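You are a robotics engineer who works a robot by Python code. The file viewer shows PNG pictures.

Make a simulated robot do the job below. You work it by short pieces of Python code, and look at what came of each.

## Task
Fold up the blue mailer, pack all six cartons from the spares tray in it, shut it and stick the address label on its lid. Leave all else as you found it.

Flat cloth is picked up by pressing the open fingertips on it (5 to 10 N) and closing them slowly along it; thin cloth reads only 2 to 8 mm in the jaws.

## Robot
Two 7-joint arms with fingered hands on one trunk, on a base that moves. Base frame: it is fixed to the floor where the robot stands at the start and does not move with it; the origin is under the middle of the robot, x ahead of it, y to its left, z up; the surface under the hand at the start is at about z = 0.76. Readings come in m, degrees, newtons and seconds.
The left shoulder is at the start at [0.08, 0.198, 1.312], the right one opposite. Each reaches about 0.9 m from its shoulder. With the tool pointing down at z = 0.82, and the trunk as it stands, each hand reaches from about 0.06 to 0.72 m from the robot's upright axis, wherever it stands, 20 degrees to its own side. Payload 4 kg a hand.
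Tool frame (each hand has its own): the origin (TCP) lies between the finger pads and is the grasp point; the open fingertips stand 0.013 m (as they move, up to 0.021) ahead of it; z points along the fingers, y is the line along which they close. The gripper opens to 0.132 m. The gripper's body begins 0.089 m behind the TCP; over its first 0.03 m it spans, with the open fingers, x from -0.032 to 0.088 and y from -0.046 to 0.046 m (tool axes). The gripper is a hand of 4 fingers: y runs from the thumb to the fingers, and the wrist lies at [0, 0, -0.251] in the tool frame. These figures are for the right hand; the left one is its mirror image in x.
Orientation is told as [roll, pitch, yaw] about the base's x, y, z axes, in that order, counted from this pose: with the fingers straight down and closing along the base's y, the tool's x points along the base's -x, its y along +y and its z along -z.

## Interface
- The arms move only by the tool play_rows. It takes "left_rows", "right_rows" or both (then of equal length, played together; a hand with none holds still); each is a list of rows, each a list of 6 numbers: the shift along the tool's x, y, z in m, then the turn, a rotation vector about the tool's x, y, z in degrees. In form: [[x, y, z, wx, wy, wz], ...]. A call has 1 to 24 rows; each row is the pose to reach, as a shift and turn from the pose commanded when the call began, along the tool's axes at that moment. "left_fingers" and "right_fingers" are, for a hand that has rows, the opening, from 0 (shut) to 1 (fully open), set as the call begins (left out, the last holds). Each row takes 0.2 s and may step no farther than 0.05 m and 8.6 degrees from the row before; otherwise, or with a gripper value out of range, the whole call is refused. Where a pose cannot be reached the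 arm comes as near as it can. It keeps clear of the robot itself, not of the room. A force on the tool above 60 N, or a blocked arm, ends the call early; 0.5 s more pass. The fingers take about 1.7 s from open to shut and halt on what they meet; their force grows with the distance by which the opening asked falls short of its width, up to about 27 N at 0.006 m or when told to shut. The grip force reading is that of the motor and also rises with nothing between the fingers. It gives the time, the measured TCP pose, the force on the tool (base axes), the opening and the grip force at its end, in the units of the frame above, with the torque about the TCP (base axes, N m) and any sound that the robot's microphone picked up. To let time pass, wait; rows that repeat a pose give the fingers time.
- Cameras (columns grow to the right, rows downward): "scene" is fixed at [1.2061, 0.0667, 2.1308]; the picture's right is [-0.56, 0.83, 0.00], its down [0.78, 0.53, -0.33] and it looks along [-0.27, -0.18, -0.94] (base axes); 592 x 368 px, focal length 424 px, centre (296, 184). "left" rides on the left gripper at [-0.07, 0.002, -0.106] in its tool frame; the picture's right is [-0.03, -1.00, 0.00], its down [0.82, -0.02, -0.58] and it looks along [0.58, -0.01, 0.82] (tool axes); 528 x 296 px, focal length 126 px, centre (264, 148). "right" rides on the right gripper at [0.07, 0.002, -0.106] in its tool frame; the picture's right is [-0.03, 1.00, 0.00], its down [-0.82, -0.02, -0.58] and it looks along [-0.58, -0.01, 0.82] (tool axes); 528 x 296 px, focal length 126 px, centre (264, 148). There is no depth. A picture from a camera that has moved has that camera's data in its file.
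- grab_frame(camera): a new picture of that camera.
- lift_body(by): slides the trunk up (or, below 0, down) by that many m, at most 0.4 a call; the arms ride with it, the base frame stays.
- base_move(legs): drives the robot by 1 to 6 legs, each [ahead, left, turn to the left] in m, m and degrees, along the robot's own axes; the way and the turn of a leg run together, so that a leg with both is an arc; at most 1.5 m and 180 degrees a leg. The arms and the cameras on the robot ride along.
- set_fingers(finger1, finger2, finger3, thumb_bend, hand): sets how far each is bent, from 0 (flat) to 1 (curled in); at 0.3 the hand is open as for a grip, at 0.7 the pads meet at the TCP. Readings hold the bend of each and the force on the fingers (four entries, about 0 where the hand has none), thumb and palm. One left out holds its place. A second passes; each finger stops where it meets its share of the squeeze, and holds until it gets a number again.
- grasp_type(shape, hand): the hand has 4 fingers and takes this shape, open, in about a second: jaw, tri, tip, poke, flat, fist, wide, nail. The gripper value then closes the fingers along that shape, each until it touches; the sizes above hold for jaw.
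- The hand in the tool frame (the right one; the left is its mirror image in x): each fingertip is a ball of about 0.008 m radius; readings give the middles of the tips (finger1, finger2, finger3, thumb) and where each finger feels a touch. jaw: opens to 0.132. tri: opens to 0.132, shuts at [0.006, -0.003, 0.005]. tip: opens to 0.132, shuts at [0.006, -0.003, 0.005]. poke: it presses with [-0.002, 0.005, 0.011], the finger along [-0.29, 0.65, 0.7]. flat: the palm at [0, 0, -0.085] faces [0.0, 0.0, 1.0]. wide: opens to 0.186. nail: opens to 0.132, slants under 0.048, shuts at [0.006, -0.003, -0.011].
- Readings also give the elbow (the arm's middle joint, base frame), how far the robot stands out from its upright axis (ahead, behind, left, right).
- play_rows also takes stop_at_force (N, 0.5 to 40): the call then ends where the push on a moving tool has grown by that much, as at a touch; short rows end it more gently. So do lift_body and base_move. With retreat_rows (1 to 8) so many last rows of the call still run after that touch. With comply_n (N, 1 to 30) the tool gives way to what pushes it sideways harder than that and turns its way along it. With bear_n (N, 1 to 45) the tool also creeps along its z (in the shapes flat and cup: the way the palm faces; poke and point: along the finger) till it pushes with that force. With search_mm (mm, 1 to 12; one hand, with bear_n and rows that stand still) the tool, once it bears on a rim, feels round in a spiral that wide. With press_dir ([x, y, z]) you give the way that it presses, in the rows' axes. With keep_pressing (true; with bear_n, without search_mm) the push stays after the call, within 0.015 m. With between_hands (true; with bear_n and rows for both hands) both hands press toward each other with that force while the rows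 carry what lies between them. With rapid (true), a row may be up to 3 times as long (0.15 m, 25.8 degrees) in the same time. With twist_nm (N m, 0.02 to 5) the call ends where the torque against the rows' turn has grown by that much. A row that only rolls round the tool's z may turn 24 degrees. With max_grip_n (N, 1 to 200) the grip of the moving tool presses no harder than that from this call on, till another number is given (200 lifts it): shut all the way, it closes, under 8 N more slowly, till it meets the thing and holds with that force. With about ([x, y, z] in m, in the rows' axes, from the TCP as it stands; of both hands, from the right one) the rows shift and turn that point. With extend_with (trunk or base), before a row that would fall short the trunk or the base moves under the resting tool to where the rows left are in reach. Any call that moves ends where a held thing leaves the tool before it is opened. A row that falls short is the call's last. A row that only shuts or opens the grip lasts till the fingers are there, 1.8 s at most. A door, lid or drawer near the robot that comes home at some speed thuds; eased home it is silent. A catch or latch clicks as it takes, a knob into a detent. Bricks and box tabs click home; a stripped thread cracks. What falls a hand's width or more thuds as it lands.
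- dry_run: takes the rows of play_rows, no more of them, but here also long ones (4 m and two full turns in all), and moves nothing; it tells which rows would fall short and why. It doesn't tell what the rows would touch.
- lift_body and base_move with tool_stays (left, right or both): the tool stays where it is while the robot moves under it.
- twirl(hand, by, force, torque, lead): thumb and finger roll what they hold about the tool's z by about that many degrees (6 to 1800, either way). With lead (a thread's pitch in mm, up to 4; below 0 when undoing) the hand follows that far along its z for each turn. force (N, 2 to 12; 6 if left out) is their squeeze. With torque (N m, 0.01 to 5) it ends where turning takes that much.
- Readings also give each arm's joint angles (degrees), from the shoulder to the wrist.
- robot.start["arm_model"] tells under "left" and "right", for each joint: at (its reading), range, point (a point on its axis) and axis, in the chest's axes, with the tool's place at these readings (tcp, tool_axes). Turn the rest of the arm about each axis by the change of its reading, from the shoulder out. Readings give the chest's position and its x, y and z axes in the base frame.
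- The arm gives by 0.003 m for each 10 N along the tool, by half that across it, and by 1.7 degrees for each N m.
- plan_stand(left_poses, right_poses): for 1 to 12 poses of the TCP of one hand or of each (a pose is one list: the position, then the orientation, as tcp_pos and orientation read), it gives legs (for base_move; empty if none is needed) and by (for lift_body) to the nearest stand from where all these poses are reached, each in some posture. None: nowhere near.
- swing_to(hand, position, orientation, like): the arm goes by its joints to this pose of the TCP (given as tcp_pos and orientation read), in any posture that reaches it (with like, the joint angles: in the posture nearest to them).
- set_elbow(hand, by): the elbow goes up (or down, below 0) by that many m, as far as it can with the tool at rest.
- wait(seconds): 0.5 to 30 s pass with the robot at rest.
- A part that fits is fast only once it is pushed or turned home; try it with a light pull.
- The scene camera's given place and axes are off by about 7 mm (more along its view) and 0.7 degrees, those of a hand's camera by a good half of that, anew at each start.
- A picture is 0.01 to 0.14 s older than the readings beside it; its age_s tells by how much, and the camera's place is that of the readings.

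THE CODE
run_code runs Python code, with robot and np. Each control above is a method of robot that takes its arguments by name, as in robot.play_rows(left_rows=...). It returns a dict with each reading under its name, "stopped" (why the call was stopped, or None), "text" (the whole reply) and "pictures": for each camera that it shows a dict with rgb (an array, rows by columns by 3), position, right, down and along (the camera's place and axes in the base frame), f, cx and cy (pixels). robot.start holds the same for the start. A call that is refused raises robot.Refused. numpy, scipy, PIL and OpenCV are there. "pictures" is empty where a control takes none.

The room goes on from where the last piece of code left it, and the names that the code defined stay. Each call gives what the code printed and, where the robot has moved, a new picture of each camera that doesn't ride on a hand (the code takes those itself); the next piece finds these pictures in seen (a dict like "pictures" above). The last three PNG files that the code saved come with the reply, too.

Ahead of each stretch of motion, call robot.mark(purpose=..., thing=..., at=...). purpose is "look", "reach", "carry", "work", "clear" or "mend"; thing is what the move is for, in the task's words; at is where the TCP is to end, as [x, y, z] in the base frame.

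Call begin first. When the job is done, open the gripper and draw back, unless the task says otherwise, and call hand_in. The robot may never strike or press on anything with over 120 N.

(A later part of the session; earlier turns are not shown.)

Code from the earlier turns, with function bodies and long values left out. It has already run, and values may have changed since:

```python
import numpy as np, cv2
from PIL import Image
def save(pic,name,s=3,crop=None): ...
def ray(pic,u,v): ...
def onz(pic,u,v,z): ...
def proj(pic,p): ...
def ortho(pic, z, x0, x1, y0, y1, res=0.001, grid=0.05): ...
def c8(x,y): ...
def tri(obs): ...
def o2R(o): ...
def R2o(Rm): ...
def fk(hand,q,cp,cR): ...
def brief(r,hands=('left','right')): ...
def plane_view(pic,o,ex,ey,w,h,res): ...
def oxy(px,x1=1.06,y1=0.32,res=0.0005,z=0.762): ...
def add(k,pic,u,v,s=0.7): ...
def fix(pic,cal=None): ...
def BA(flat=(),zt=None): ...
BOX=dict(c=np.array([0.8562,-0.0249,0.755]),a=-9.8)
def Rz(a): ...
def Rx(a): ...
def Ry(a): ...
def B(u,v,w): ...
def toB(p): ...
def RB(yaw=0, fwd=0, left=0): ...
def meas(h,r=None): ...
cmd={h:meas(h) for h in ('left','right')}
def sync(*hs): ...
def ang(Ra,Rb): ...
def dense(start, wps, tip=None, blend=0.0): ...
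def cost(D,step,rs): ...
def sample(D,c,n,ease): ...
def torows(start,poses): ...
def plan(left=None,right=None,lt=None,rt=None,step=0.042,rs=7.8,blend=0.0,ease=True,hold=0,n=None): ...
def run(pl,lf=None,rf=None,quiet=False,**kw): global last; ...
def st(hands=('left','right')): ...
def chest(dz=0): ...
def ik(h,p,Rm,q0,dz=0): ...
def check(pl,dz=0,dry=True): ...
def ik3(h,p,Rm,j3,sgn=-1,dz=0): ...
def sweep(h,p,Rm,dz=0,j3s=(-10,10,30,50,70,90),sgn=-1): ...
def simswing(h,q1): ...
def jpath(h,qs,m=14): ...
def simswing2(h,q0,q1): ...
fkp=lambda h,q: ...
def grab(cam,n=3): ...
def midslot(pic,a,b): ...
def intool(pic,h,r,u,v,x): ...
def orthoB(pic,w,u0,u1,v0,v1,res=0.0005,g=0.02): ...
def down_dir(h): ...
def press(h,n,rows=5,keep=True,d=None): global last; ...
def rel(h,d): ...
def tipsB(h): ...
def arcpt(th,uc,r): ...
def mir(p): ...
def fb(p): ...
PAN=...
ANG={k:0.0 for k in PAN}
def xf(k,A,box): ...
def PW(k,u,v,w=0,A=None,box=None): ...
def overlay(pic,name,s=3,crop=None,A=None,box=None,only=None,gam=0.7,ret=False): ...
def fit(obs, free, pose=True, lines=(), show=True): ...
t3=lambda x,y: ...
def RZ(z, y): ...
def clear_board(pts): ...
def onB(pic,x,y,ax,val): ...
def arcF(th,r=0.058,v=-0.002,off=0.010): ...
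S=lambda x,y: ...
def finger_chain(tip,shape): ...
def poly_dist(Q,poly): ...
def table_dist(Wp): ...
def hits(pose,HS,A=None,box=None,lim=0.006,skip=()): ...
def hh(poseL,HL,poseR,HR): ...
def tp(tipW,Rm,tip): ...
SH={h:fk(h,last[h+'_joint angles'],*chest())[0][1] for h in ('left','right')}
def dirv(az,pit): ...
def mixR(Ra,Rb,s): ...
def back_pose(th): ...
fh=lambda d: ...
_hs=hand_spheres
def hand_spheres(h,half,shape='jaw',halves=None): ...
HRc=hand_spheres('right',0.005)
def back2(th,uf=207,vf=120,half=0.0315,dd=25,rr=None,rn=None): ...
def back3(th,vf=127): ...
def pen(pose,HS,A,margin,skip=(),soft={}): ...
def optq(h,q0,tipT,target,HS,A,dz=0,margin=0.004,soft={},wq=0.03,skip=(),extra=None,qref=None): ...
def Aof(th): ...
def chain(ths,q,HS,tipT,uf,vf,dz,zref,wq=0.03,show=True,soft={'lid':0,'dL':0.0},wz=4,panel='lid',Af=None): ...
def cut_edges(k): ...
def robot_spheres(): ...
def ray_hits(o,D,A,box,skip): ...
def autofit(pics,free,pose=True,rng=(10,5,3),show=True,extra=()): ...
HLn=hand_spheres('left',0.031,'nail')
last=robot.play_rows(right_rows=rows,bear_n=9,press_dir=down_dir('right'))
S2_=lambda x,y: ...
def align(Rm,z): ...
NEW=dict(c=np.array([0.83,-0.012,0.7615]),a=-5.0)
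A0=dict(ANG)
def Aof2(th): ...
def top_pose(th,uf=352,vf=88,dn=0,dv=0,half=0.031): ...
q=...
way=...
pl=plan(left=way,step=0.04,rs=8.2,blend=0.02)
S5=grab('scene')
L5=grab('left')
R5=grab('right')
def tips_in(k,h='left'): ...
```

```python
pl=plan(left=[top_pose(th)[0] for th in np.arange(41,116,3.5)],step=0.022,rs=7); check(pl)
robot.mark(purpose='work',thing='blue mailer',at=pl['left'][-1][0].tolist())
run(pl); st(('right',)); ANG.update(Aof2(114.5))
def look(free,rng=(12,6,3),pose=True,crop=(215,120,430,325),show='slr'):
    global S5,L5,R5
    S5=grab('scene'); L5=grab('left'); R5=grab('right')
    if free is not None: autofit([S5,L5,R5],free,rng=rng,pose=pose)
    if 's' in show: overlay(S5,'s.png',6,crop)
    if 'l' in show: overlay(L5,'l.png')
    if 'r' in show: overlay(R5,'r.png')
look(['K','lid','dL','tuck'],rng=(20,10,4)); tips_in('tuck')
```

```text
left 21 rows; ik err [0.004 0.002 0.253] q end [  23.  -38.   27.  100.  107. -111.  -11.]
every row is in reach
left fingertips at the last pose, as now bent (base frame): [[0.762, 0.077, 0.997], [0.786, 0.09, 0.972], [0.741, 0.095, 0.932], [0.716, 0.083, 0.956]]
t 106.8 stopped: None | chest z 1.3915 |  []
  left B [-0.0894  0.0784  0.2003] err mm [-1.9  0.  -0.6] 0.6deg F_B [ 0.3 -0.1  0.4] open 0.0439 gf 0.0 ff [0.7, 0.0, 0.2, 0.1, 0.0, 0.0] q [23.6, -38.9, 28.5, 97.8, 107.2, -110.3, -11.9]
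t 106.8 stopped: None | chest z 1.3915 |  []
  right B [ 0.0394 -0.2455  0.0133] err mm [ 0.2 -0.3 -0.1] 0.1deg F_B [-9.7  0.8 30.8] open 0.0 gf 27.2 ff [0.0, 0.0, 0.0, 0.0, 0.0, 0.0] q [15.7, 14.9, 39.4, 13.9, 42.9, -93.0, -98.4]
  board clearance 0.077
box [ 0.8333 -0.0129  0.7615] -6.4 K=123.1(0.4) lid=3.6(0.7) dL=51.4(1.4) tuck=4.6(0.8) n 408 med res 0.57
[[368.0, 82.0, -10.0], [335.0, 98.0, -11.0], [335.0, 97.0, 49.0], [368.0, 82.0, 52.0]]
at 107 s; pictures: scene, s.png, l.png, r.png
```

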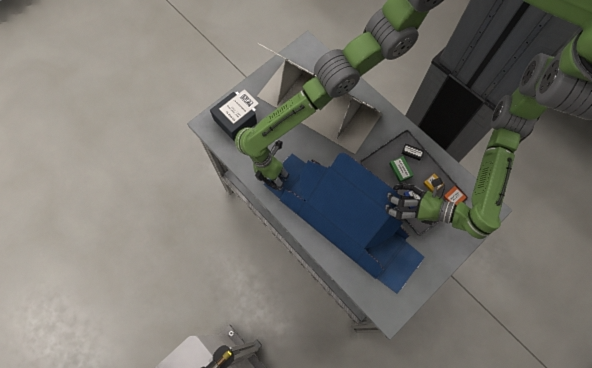

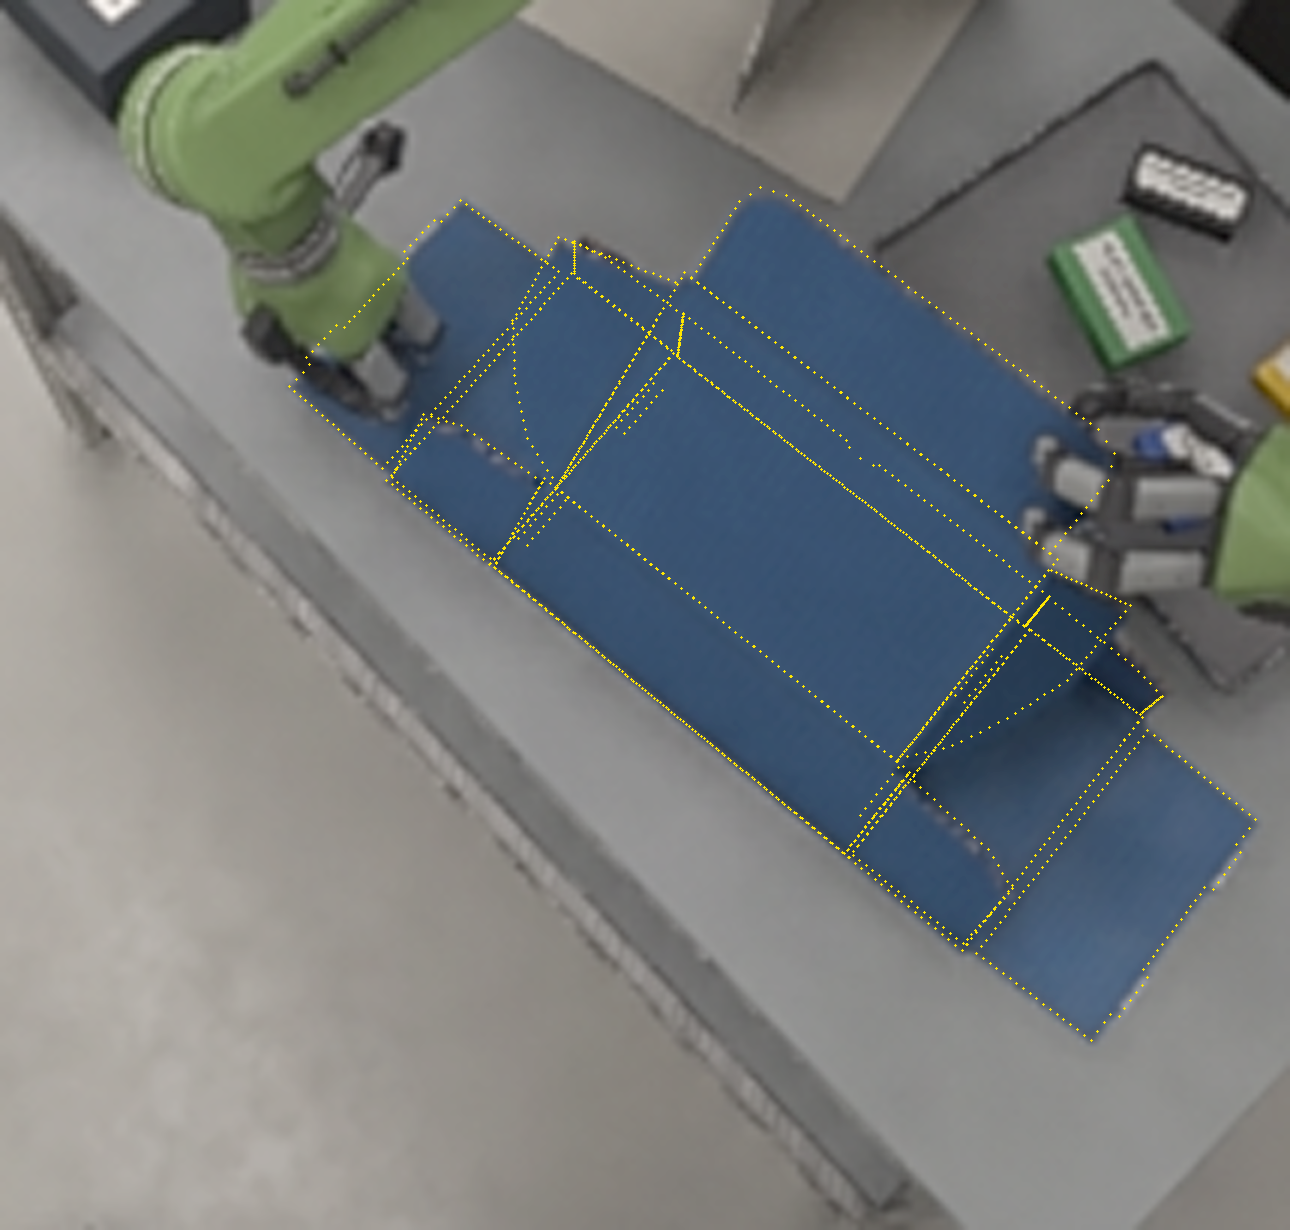

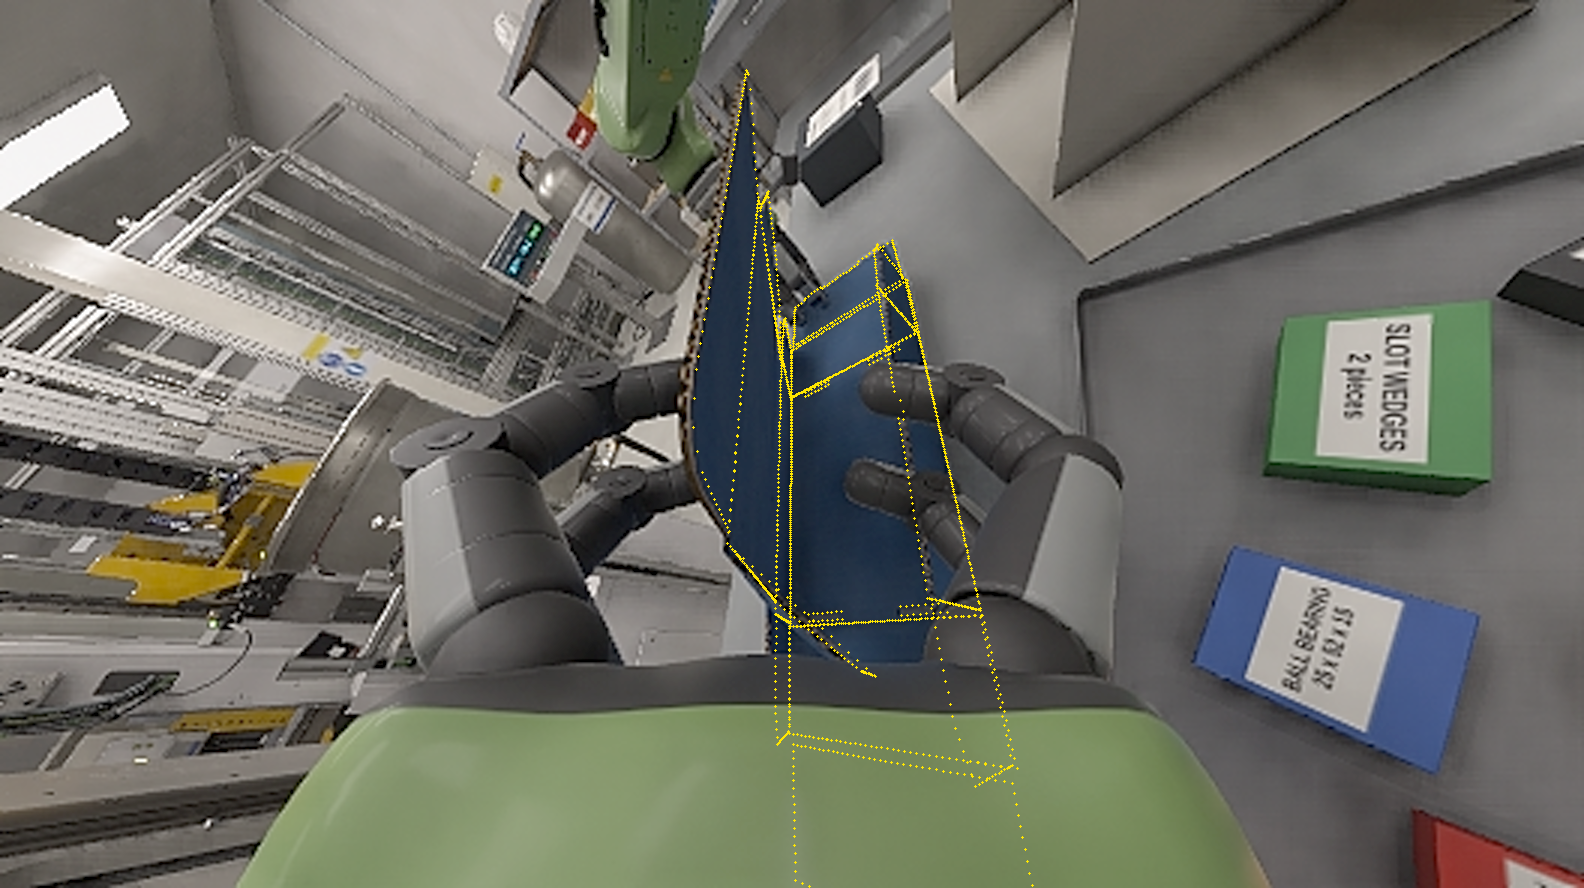

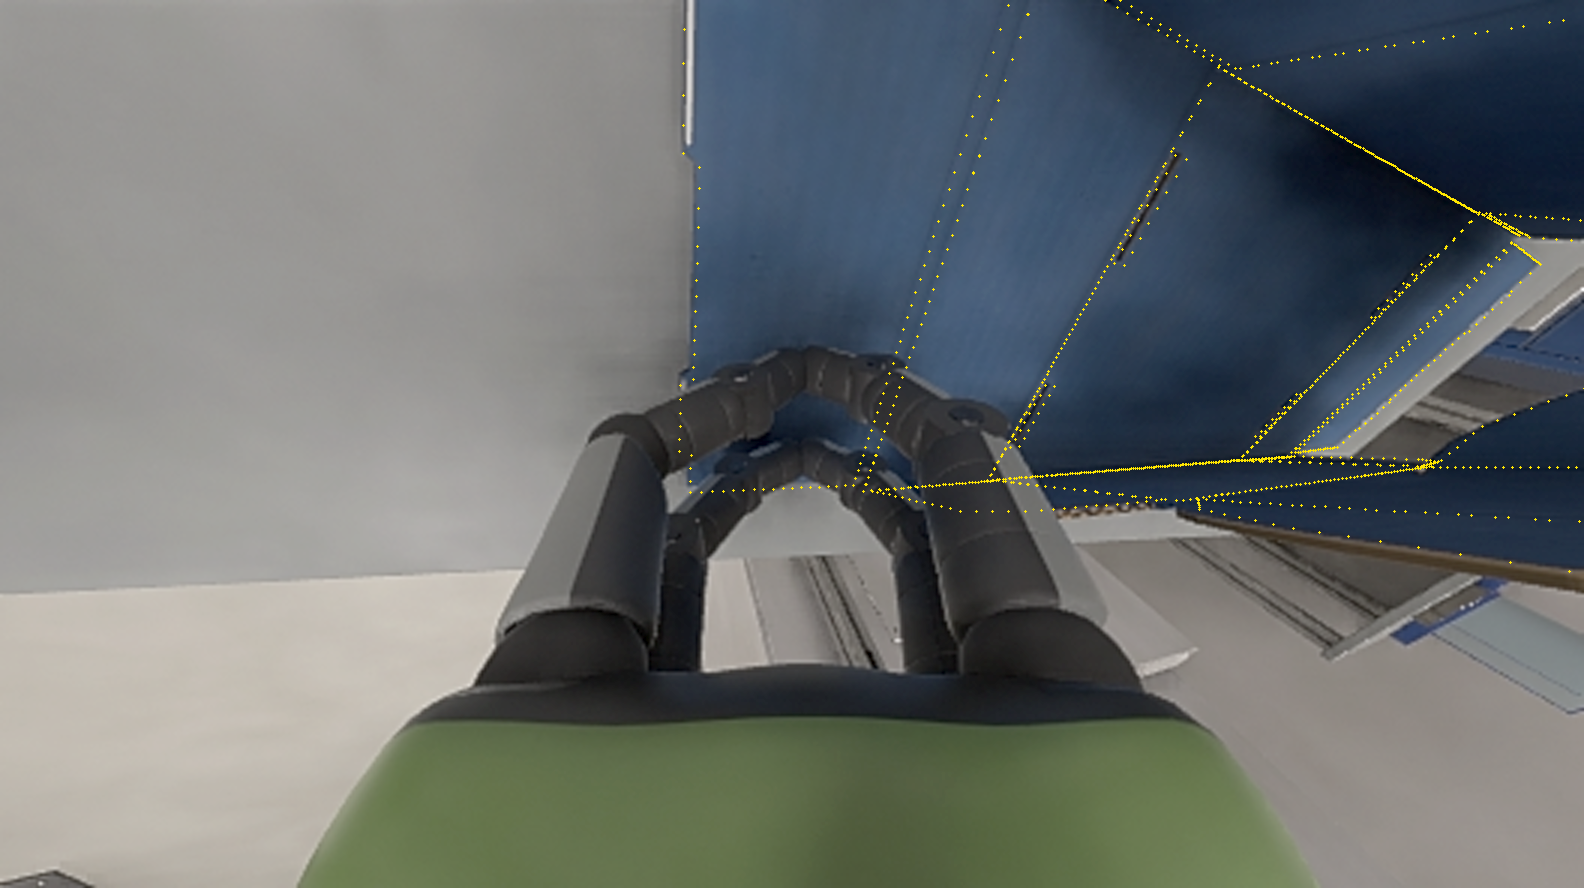

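```python
import inspect
print(BOX, ANG)
st(['left','right'])
```

```text
{'c': array([ 0.8333, -0.0129,  0.7615]), 'a': np.float64(-6.395849224730767)} {'base': 0.0, 'F': 92.21399862116232, 'K': 123.118256856872, 'lid': 3.6278853892912553, 'tuck': 4.637706041600085, 'eFL': 0.0, 'eKL': 0.0, 'dL': 51.384633877853766, 'AL': 0.0, 'BL': 0.0, 'CL': 0.0, 's1L': 0.0, 's2L': 0.0, 'eFR': 0.0, 'eKR': 0.0, 'dR': 0.46974868192635705, 'AR': 0.0, 'BR': 0.0, 'CR': 0.0, 's1R': 0.0, 's2R': 0.0}
t 106.8 stopped: None | chest z 1.3915 |  []
  left B [-0.0898  0.0799  0.2003] err mm [-1.9  0.  -0.6] 0.6deg F_B [ 0.3 -0.1  0.4] open 0.0439 gf 0.0 ff [0.7, 0.0, 0.2, 0.1, 0.0, 0.0] q [23.6, -38.9, 28.5, 97.8, 107.2, -110.3, -11.9]
  right B [ 0.0381 -0.2444  0.0133] err mm [ 0.2 -0.3 -0.1] 0.1deg F_B [-9.7  0.8 30.8] open 0.0 gf 27.2 ff [0.0, 0.0, 0.0, 0.0, 0.0, 0.0] q [15.7, 14.9, 39.4, 13.9, 42.9, -93.0, -98.4]
  board clearance 0.077
at 107 s; pictures: none, as the robot has not moved
```

```python
look(None)
print({k:(v[0],v[1]) for k,v in PAN.items()})
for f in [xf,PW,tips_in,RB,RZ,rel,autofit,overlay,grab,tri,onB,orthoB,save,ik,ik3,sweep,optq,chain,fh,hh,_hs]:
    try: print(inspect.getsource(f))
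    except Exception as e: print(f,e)
```

```text
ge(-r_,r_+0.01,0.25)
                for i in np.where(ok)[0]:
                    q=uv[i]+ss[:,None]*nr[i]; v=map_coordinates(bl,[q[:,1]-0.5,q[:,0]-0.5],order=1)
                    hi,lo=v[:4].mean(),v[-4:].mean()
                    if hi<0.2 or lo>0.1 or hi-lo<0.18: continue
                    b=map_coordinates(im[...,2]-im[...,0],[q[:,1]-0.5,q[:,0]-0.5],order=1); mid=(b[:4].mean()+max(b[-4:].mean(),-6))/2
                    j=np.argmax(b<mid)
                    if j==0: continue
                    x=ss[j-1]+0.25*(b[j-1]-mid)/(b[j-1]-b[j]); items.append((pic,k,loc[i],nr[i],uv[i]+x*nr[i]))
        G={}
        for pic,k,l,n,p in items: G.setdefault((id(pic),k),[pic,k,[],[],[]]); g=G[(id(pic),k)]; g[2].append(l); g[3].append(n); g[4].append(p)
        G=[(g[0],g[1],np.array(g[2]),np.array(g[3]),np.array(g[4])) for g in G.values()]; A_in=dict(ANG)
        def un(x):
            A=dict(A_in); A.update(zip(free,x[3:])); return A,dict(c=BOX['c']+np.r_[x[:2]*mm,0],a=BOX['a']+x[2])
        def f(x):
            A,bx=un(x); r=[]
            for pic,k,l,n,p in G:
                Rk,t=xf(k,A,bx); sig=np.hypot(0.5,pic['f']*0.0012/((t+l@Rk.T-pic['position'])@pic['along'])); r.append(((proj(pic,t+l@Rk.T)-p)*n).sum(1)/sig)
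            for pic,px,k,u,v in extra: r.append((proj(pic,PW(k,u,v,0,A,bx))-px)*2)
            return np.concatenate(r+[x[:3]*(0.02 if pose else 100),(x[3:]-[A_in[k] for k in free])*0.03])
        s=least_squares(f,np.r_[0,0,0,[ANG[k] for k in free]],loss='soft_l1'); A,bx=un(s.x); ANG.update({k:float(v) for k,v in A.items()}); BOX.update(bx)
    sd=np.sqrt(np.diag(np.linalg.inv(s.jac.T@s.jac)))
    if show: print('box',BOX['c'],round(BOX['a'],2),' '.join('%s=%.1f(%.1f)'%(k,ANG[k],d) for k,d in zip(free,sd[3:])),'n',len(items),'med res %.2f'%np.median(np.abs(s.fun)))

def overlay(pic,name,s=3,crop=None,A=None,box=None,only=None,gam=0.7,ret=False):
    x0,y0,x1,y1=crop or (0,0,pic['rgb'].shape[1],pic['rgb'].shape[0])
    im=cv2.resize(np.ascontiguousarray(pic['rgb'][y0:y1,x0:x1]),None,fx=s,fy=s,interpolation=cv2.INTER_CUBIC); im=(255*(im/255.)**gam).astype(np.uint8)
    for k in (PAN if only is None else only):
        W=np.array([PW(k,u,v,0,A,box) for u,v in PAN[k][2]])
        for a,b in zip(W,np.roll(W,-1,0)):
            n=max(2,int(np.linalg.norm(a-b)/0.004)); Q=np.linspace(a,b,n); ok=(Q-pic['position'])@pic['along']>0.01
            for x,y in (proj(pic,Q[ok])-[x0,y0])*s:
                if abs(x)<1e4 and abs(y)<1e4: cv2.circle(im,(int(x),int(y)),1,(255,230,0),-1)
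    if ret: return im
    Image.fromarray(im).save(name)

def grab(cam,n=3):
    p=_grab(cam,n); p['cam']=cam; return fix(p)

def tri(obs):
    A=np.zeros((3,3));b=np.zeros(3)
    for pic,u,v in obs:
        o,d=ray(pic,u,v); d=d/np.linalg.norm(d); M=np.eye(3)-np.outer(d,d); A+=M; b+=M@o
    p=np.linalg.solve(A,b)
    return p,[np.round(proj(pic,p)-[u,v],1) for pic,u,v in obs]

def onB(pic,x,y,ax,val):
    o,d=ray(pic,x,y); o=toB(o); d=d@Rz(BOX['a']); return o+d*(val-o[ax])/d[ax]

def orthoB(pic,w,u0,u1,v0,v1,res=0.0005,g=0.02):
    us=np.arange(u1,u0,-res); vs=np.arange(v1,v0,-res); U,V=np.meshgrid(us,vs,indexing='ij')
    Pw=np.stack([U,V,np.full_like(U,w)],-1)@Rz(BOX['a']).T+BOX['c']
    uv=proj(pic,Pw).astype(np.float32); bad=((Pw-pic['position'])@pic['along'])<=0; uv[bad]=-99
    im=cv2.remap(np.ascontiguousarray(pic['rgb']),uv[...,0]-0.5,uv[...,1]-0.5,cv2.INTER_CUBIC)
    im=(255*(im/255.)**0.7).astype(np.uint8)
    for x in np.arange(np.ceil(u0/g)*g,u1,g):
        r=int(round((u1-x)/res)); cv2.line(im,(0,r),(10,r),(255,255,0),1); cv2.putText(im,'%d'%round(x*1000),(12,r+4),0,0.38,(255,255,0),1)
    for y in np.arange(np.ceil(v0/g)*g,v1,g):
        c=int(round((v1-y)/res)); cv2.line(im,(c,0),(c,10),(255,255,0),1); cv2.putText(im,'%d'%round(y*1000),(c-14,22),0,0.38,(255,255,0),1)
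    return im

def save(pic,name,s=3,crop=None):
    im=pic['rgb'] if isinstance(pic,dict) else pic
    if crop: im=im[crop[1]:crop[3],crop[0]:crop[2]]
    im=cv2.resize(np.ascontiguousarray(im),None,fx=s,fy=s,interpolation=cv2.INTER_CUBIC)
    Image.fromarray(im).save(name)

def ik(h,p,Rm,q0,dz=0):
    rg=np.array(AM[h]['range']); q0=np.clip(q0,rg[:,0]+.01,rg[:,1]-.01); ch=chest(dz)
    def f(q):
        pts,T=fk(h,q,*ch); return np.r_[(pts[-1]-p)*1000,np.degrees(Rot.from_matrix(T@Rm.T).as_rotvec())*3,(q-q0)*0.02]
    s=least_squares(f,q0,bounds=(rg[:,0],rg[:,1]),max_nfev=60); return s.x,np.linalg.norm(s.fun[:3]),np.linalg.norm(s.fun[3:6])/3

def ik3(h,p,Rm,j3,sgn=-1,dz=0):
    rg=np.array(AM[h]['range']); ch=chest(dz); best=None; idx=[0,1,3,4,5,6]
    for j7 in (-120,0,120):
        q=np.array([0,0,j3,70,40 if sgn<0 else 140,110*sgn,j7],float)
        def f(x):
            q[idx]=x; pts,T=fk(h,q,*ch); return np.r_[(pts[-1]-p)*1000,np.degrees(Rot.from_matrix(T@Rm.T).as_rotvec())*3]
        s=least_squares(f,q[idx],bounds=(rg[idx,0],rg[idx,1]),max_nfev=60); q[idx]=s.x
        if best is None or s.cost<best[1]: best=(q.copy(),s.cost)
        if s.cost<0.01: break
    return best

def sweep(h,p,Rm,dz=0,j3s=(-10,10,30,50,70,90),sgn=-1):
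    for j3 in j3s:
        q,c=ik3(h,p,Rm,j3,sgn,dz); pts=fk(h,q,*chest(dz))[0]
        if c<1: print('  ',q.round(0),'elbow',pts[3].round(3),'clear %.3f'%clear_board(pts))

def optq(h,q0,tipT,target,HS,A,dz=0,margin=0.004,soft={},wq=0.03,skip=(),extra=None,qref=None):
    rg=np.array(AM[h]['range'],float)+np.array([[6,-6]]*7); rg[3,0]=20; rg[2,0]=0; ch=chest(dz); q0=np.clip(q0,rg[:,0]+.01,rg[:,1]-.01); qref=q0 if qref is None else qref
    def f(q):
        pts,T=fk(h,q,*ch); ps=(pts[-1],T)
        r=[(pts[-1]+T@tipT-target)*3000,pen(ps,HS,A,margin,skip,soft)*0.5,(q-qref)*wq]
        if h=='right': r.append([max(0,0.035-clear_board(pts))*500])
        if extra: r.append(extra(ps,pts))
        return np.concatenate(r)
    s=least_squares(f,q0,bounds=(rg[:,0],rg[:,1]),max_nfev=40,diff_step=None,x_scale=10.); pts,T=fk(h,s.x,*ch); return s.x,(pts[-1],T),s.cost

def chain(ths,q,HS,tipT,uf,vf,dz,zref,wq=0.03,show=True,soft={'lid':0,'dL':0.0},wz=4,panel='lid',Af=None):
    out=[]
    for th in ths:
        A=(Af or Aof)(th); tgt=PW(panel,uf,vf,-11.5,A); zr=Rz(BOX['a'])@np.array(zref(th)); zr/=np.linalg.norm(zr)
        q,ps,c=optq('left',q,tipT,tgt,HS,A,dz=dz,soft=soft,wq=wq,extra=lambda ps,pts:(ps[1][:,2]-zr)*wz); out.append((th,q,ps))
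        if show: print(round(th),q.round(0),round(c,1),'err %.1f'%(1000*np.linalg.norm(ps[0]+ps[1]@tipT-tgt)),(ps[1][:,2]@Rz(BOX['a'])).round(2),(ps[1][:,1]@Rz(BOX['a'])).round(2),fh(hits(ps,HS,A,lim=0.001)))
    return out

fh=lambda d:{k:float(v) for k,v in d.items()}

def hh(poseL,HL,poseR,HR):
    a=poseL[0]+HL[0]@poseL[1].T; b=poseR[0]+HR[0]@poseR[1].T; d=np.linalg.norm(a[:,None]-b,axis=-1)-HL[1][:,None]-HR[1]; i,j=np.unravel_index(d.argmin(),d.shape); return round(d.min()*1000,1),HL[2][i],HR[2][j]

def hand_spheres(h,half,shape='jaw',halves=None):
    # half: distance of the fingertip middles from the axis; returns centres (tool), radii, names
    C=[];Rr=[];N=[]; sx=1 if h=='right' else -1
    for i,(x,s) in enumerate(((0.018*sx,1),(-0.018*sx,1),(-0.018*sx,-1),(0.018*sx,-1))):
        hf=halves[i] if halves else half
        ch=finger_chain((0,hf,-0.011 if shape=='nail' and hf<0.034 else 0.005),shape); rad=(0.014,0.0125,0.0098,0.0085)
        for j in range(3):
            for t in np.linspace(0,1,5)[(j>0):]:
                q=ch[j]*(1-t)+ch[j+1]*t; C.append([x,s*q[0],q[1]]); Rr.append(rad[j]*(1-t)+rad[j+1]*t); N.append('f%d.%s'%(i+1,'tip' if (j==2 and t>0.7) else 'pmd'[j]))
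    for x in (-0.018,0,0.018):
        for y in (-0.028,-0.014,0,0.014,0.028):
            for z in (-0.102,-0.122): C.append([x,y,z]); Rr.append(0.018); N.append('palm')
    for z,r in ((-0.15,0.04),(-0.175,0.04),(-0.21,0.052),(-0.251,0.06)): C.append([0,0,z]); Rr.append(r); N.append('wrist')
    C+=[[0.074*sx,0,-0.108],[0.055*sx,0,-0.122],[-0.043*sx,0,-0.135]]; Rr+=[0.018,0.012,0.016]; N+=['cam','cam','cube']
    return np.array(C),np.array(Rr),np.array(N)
at 107 s; pictures: s.png, l.png, r.png
```

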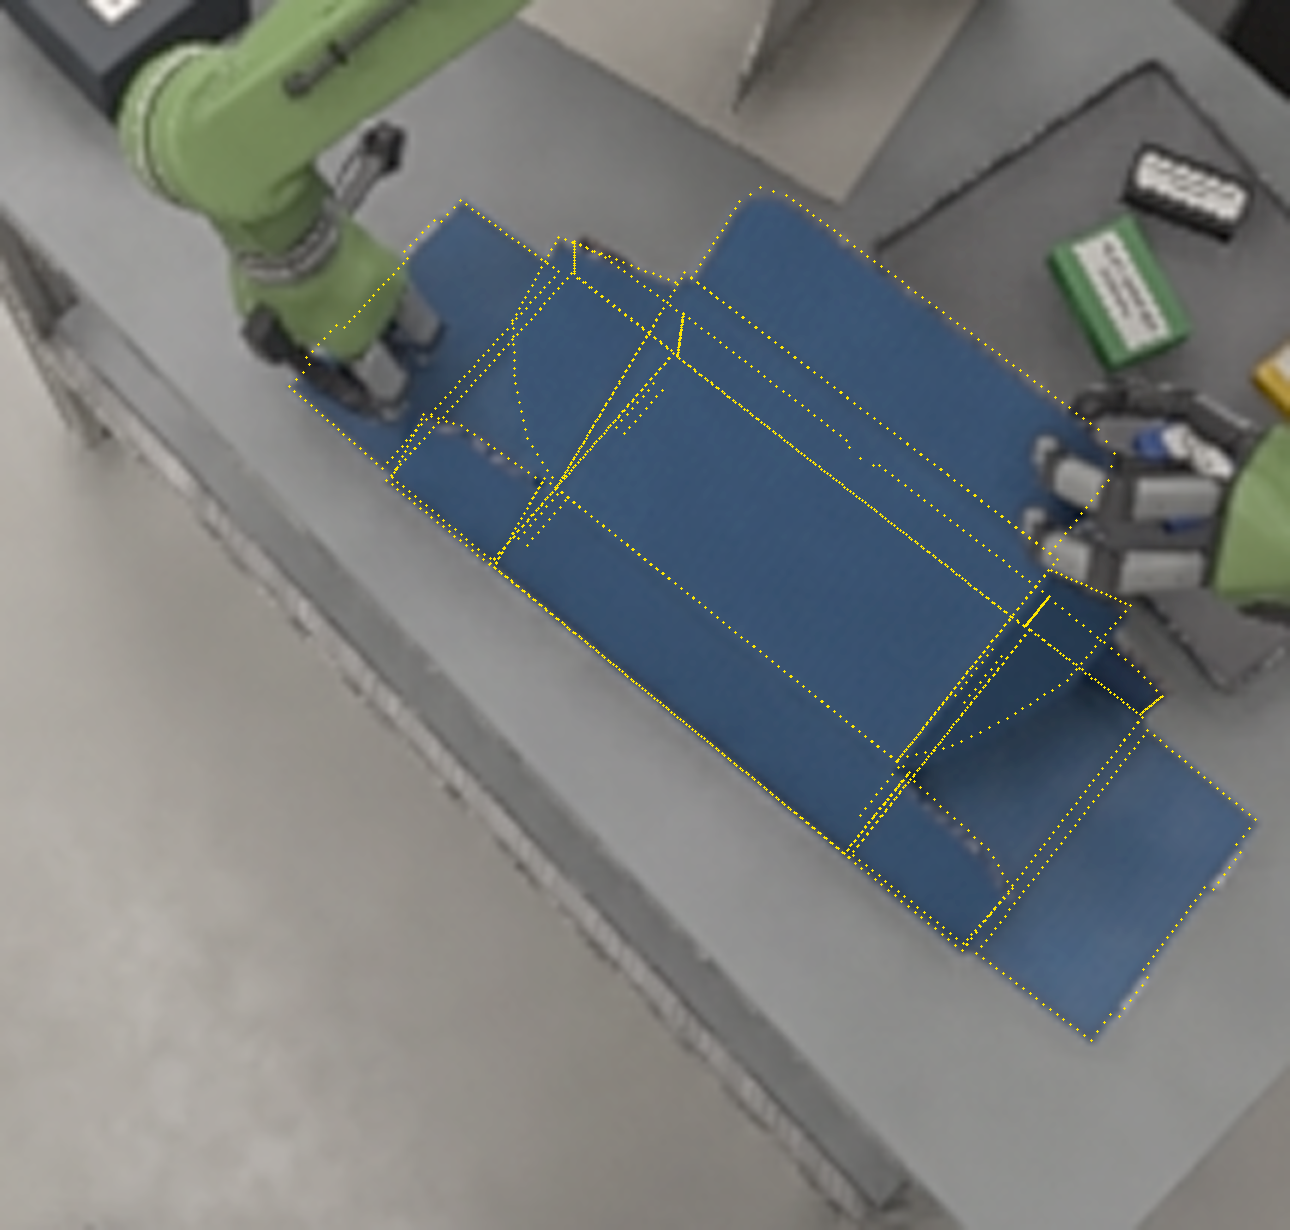

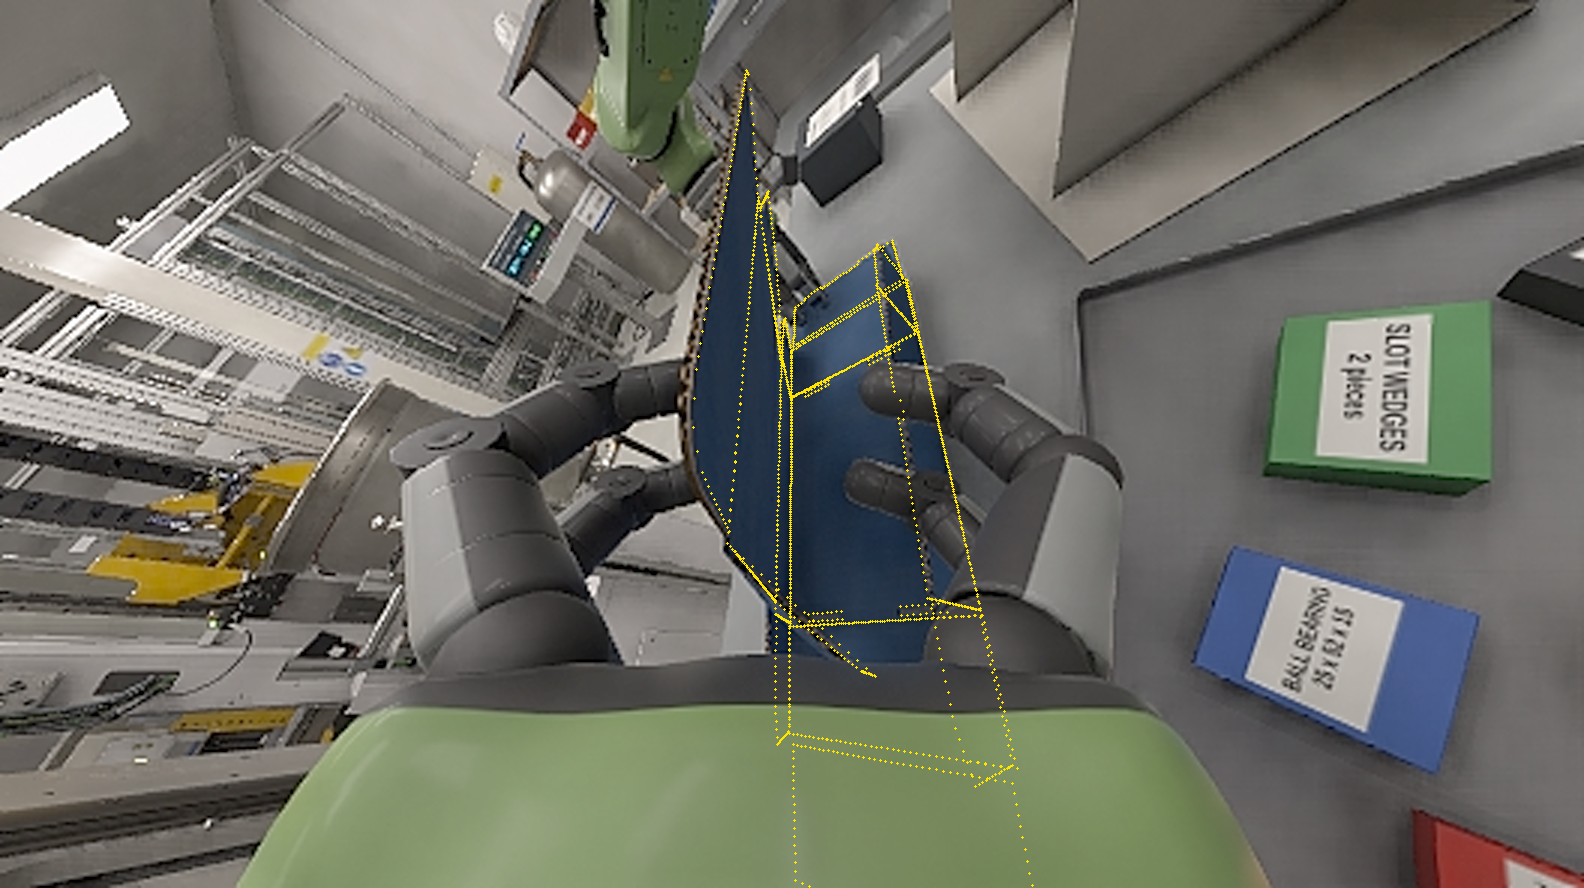

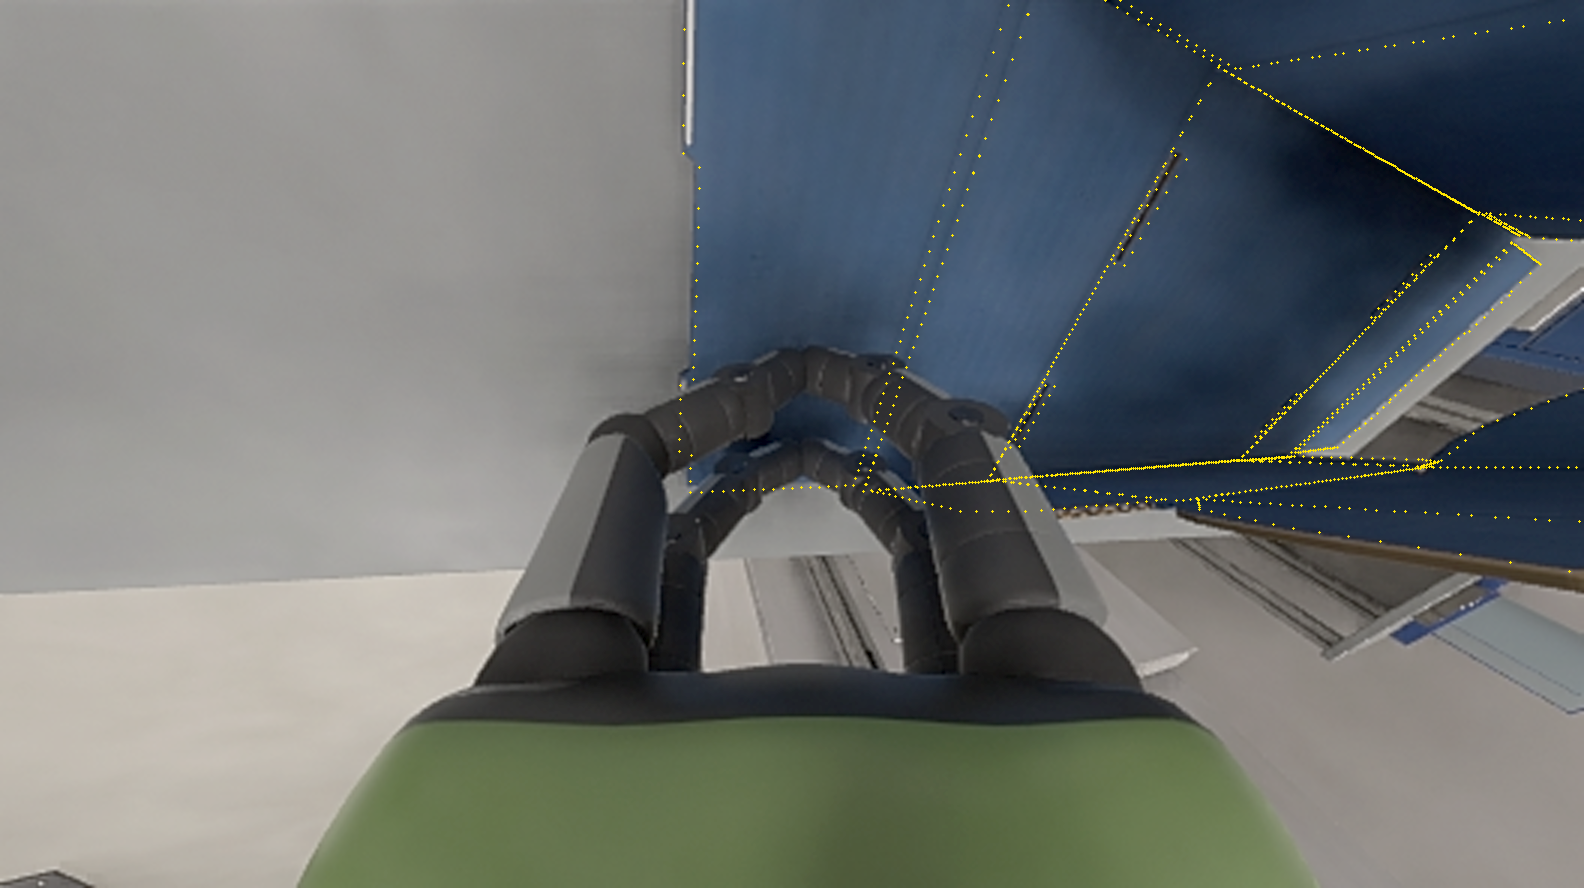

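```python
print(ANG['K'], top_pose(114.5)[0][0], cmd['left'][0])
W=[top_pose(t)[0] for t in (118,122,125.5)]
pl=plan(left=W,step=0.02); check(pl)
robot.mark(purpose='work',thing='back wall of the blue mailer',at=W[-1][0].tolist())
run(pl)
ANG['K']=133.5
look(['K','lid','tuck','dL','dR','F'],show='sl')
print(tips_in('tuck','left'))
```

```text
123.118256856872 [0.7551 0.0748 0.9624] [0.7548 0.0763 0.9624]
left 3 rows; ik err [0.001 0.    0.247] q end [  27.  -39.   25.   96.  108. -116.  -26.]
every row is in reach
left fingertips at the last pose, as now bent (base frame): [[0.718, 0.081, 0.959], [0.747, 0.092, 0.94], [0.71, 0.104, 0.893], [0.68, 0.093, 0.912]]
t 107.8 stopped: None | chest z 1.3915 |  []
  left B [-0.1277  0.0816  0.1608] err mm [-1.3 -0.4 -2.3] 0.8deg F_B [0.4 0.1 0.8] open 0.0444 gf 0.0 ff [1.0, 0.0, 0.1, 0.0, 0.0, 0.0] q [27.6, -39.3, 24.2, 95.6, 108.4, -116.1, -27.6]
box [ 0.833  -0.0125  0.7615] -6.55 K=127.4(0.7) lid=15.8(1.1) tuck=-4.8(1.0) dL=51.0(1.1) dR=-13.2(3.5) F=89.9(0.8) n 393 med res 0.28
[[368.0, 80.0, -11.0], [336.0, 95.0, -13.0], [334.0, 101.0, 46.0], [367.0, 87.0, 51.0]]
None
at 108 s; pictures: scene, s.png, l.png
```

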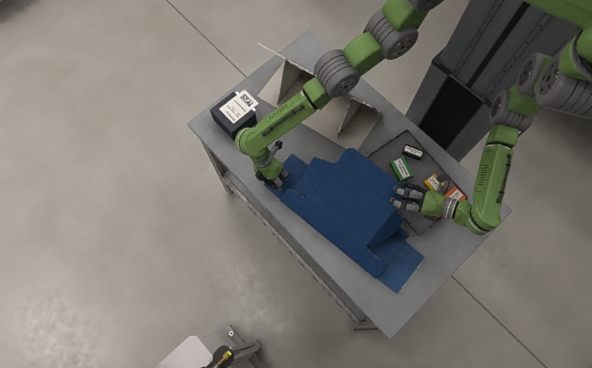

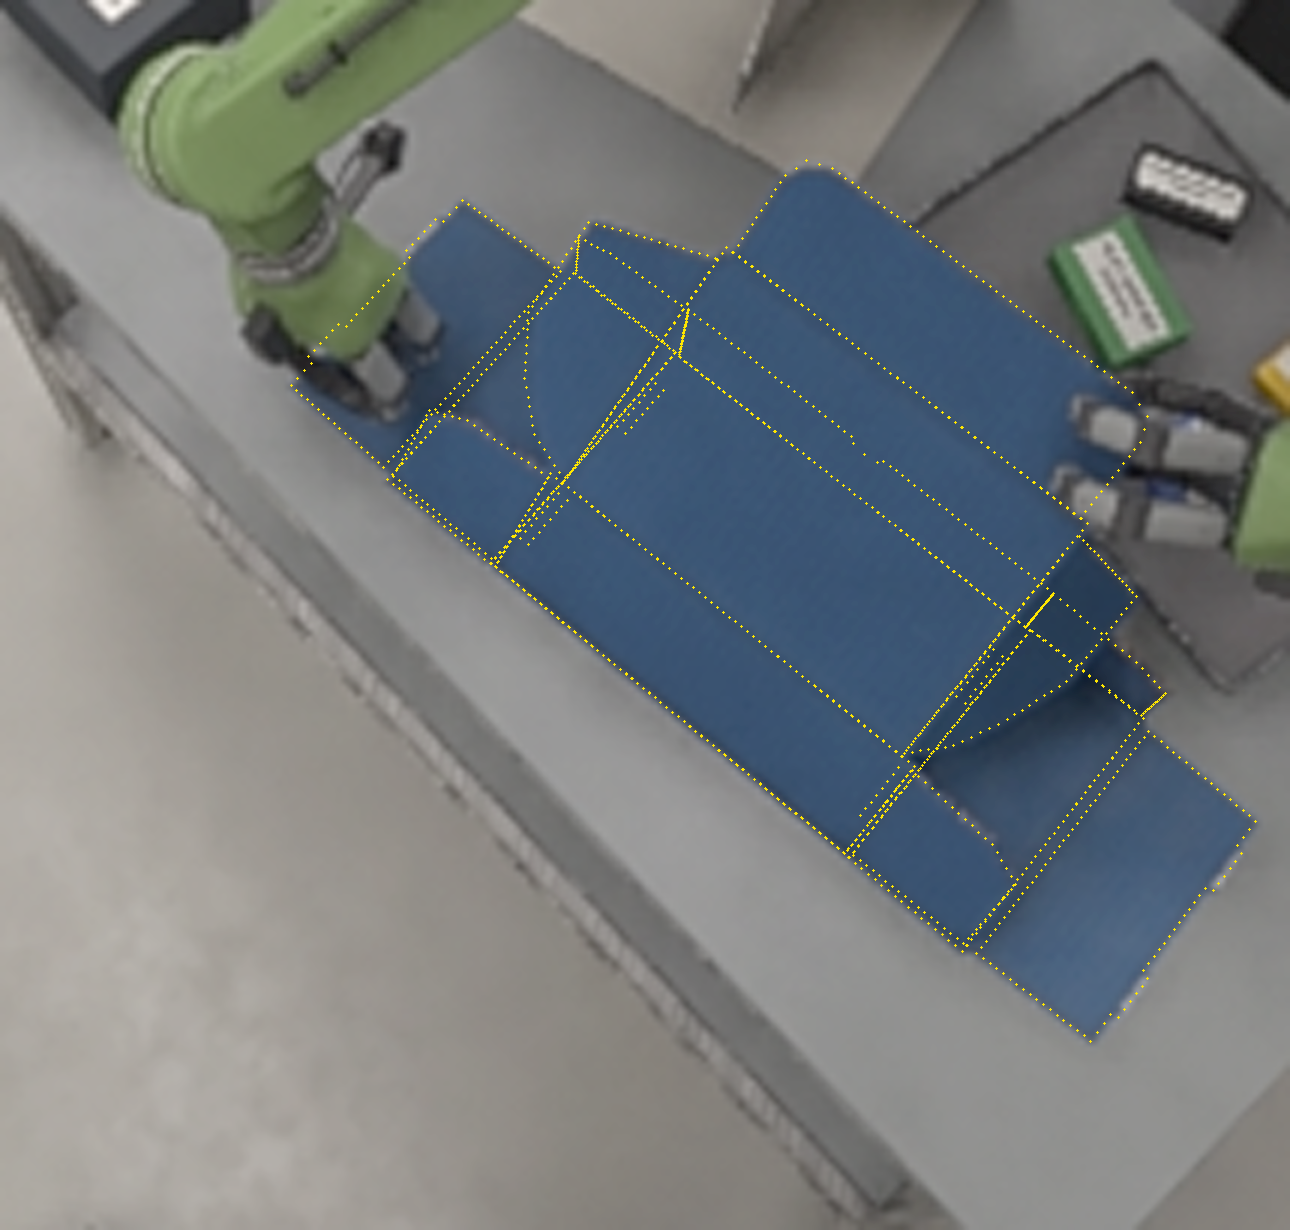

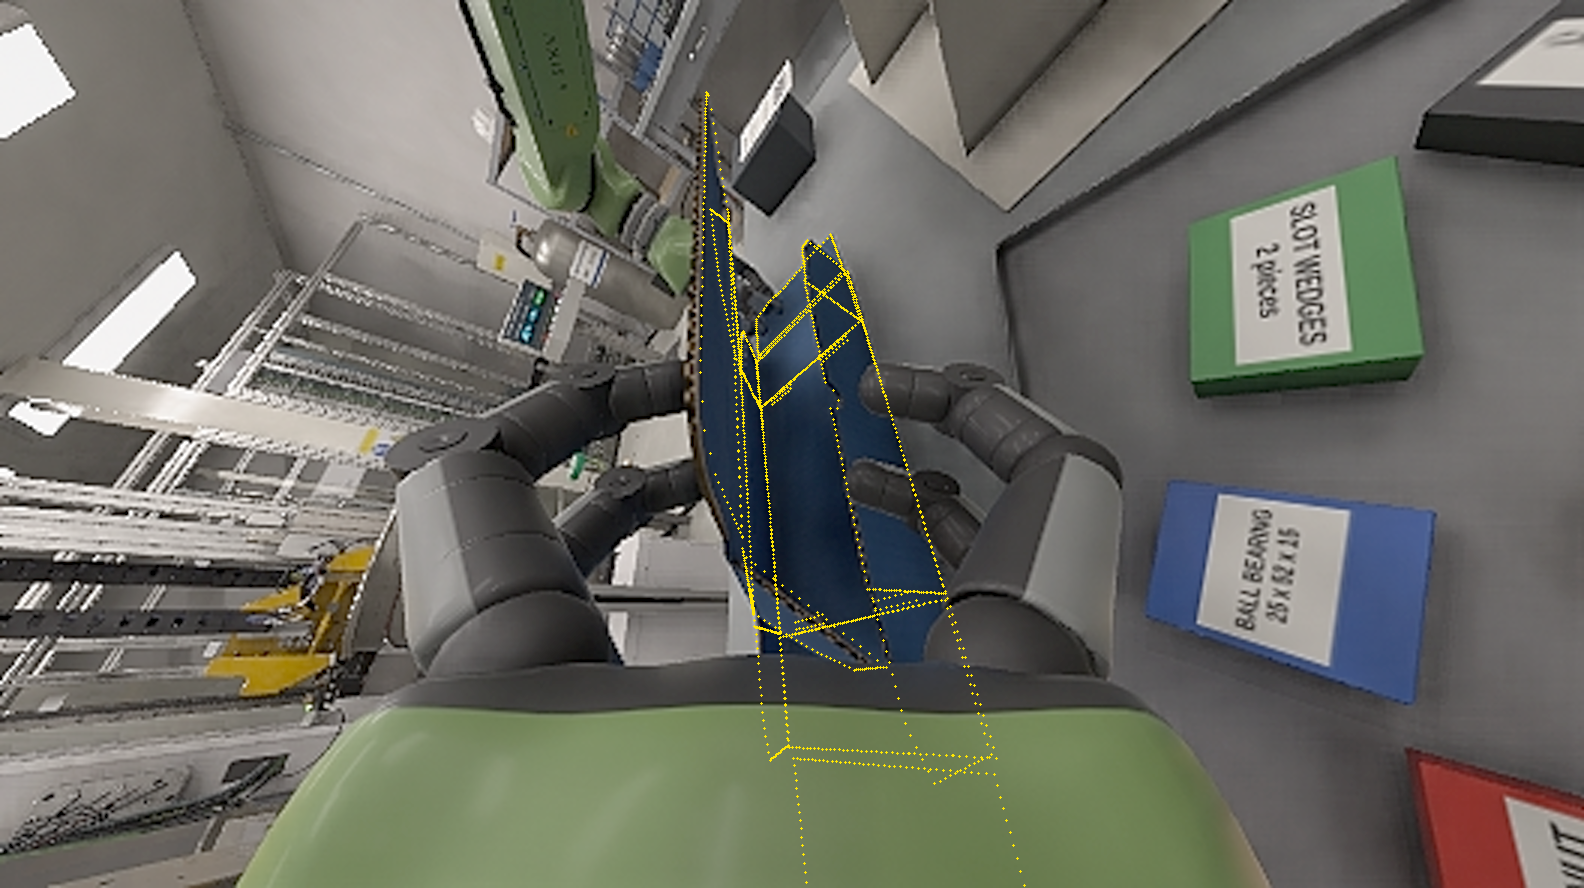

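```python
for K0,l0 in ((124,20),(127.4,15.8),(134,5)):
    ANG.update(K=K0,lid=l0,tuck=0,dR=0); autofit([S5,L5,R5],['K','lid','tuck','dL','dR','F'],rng=(8,4,2.5),pose=True)
ims=[]
for crop in ((268,165,323,220),(345,228,400,283)):
    ims.append(np.vstack([overlay(S5,None,10,crop,ret=True,only=[]),overlay(S5,None,10,crop,ret=True,only=['K','eKL','eKR','lid'])]))
Image.fromarray(np.hstack(ims)).save('a.png')
overlay(R5,'r.png')
```

```text
box [ 0.8331 -0.0119  0.7615] -6.53 K=127.4(0.7) lid=15.0(1.1) tuck=-2.2(1.1) dL=51.6(1.1) dR=-2.7(1.6) F=90.0(0.7) n 396 med res 0.23
box [ 0.833  -0.0119  0.7615] -6.54 K=127.5(0.7) lid=15.2(1.2) tuck=-4.4(1.2) dL=51.4(1.1) dR=-7.6(3.8) F=90.0(0.7) n 370 med res 0.22
box [ 0.8332 -0.0126  0.7615] -6.6 K=147.7(0.8) lid=-15.7(1.2) tuck=10.4(0.8) dL=50.0(1.1) dR=-4.5(2.3) F=89.7(0.7) n 423 med res 0.30
at 108 s; pictures: a.png, r.png
```

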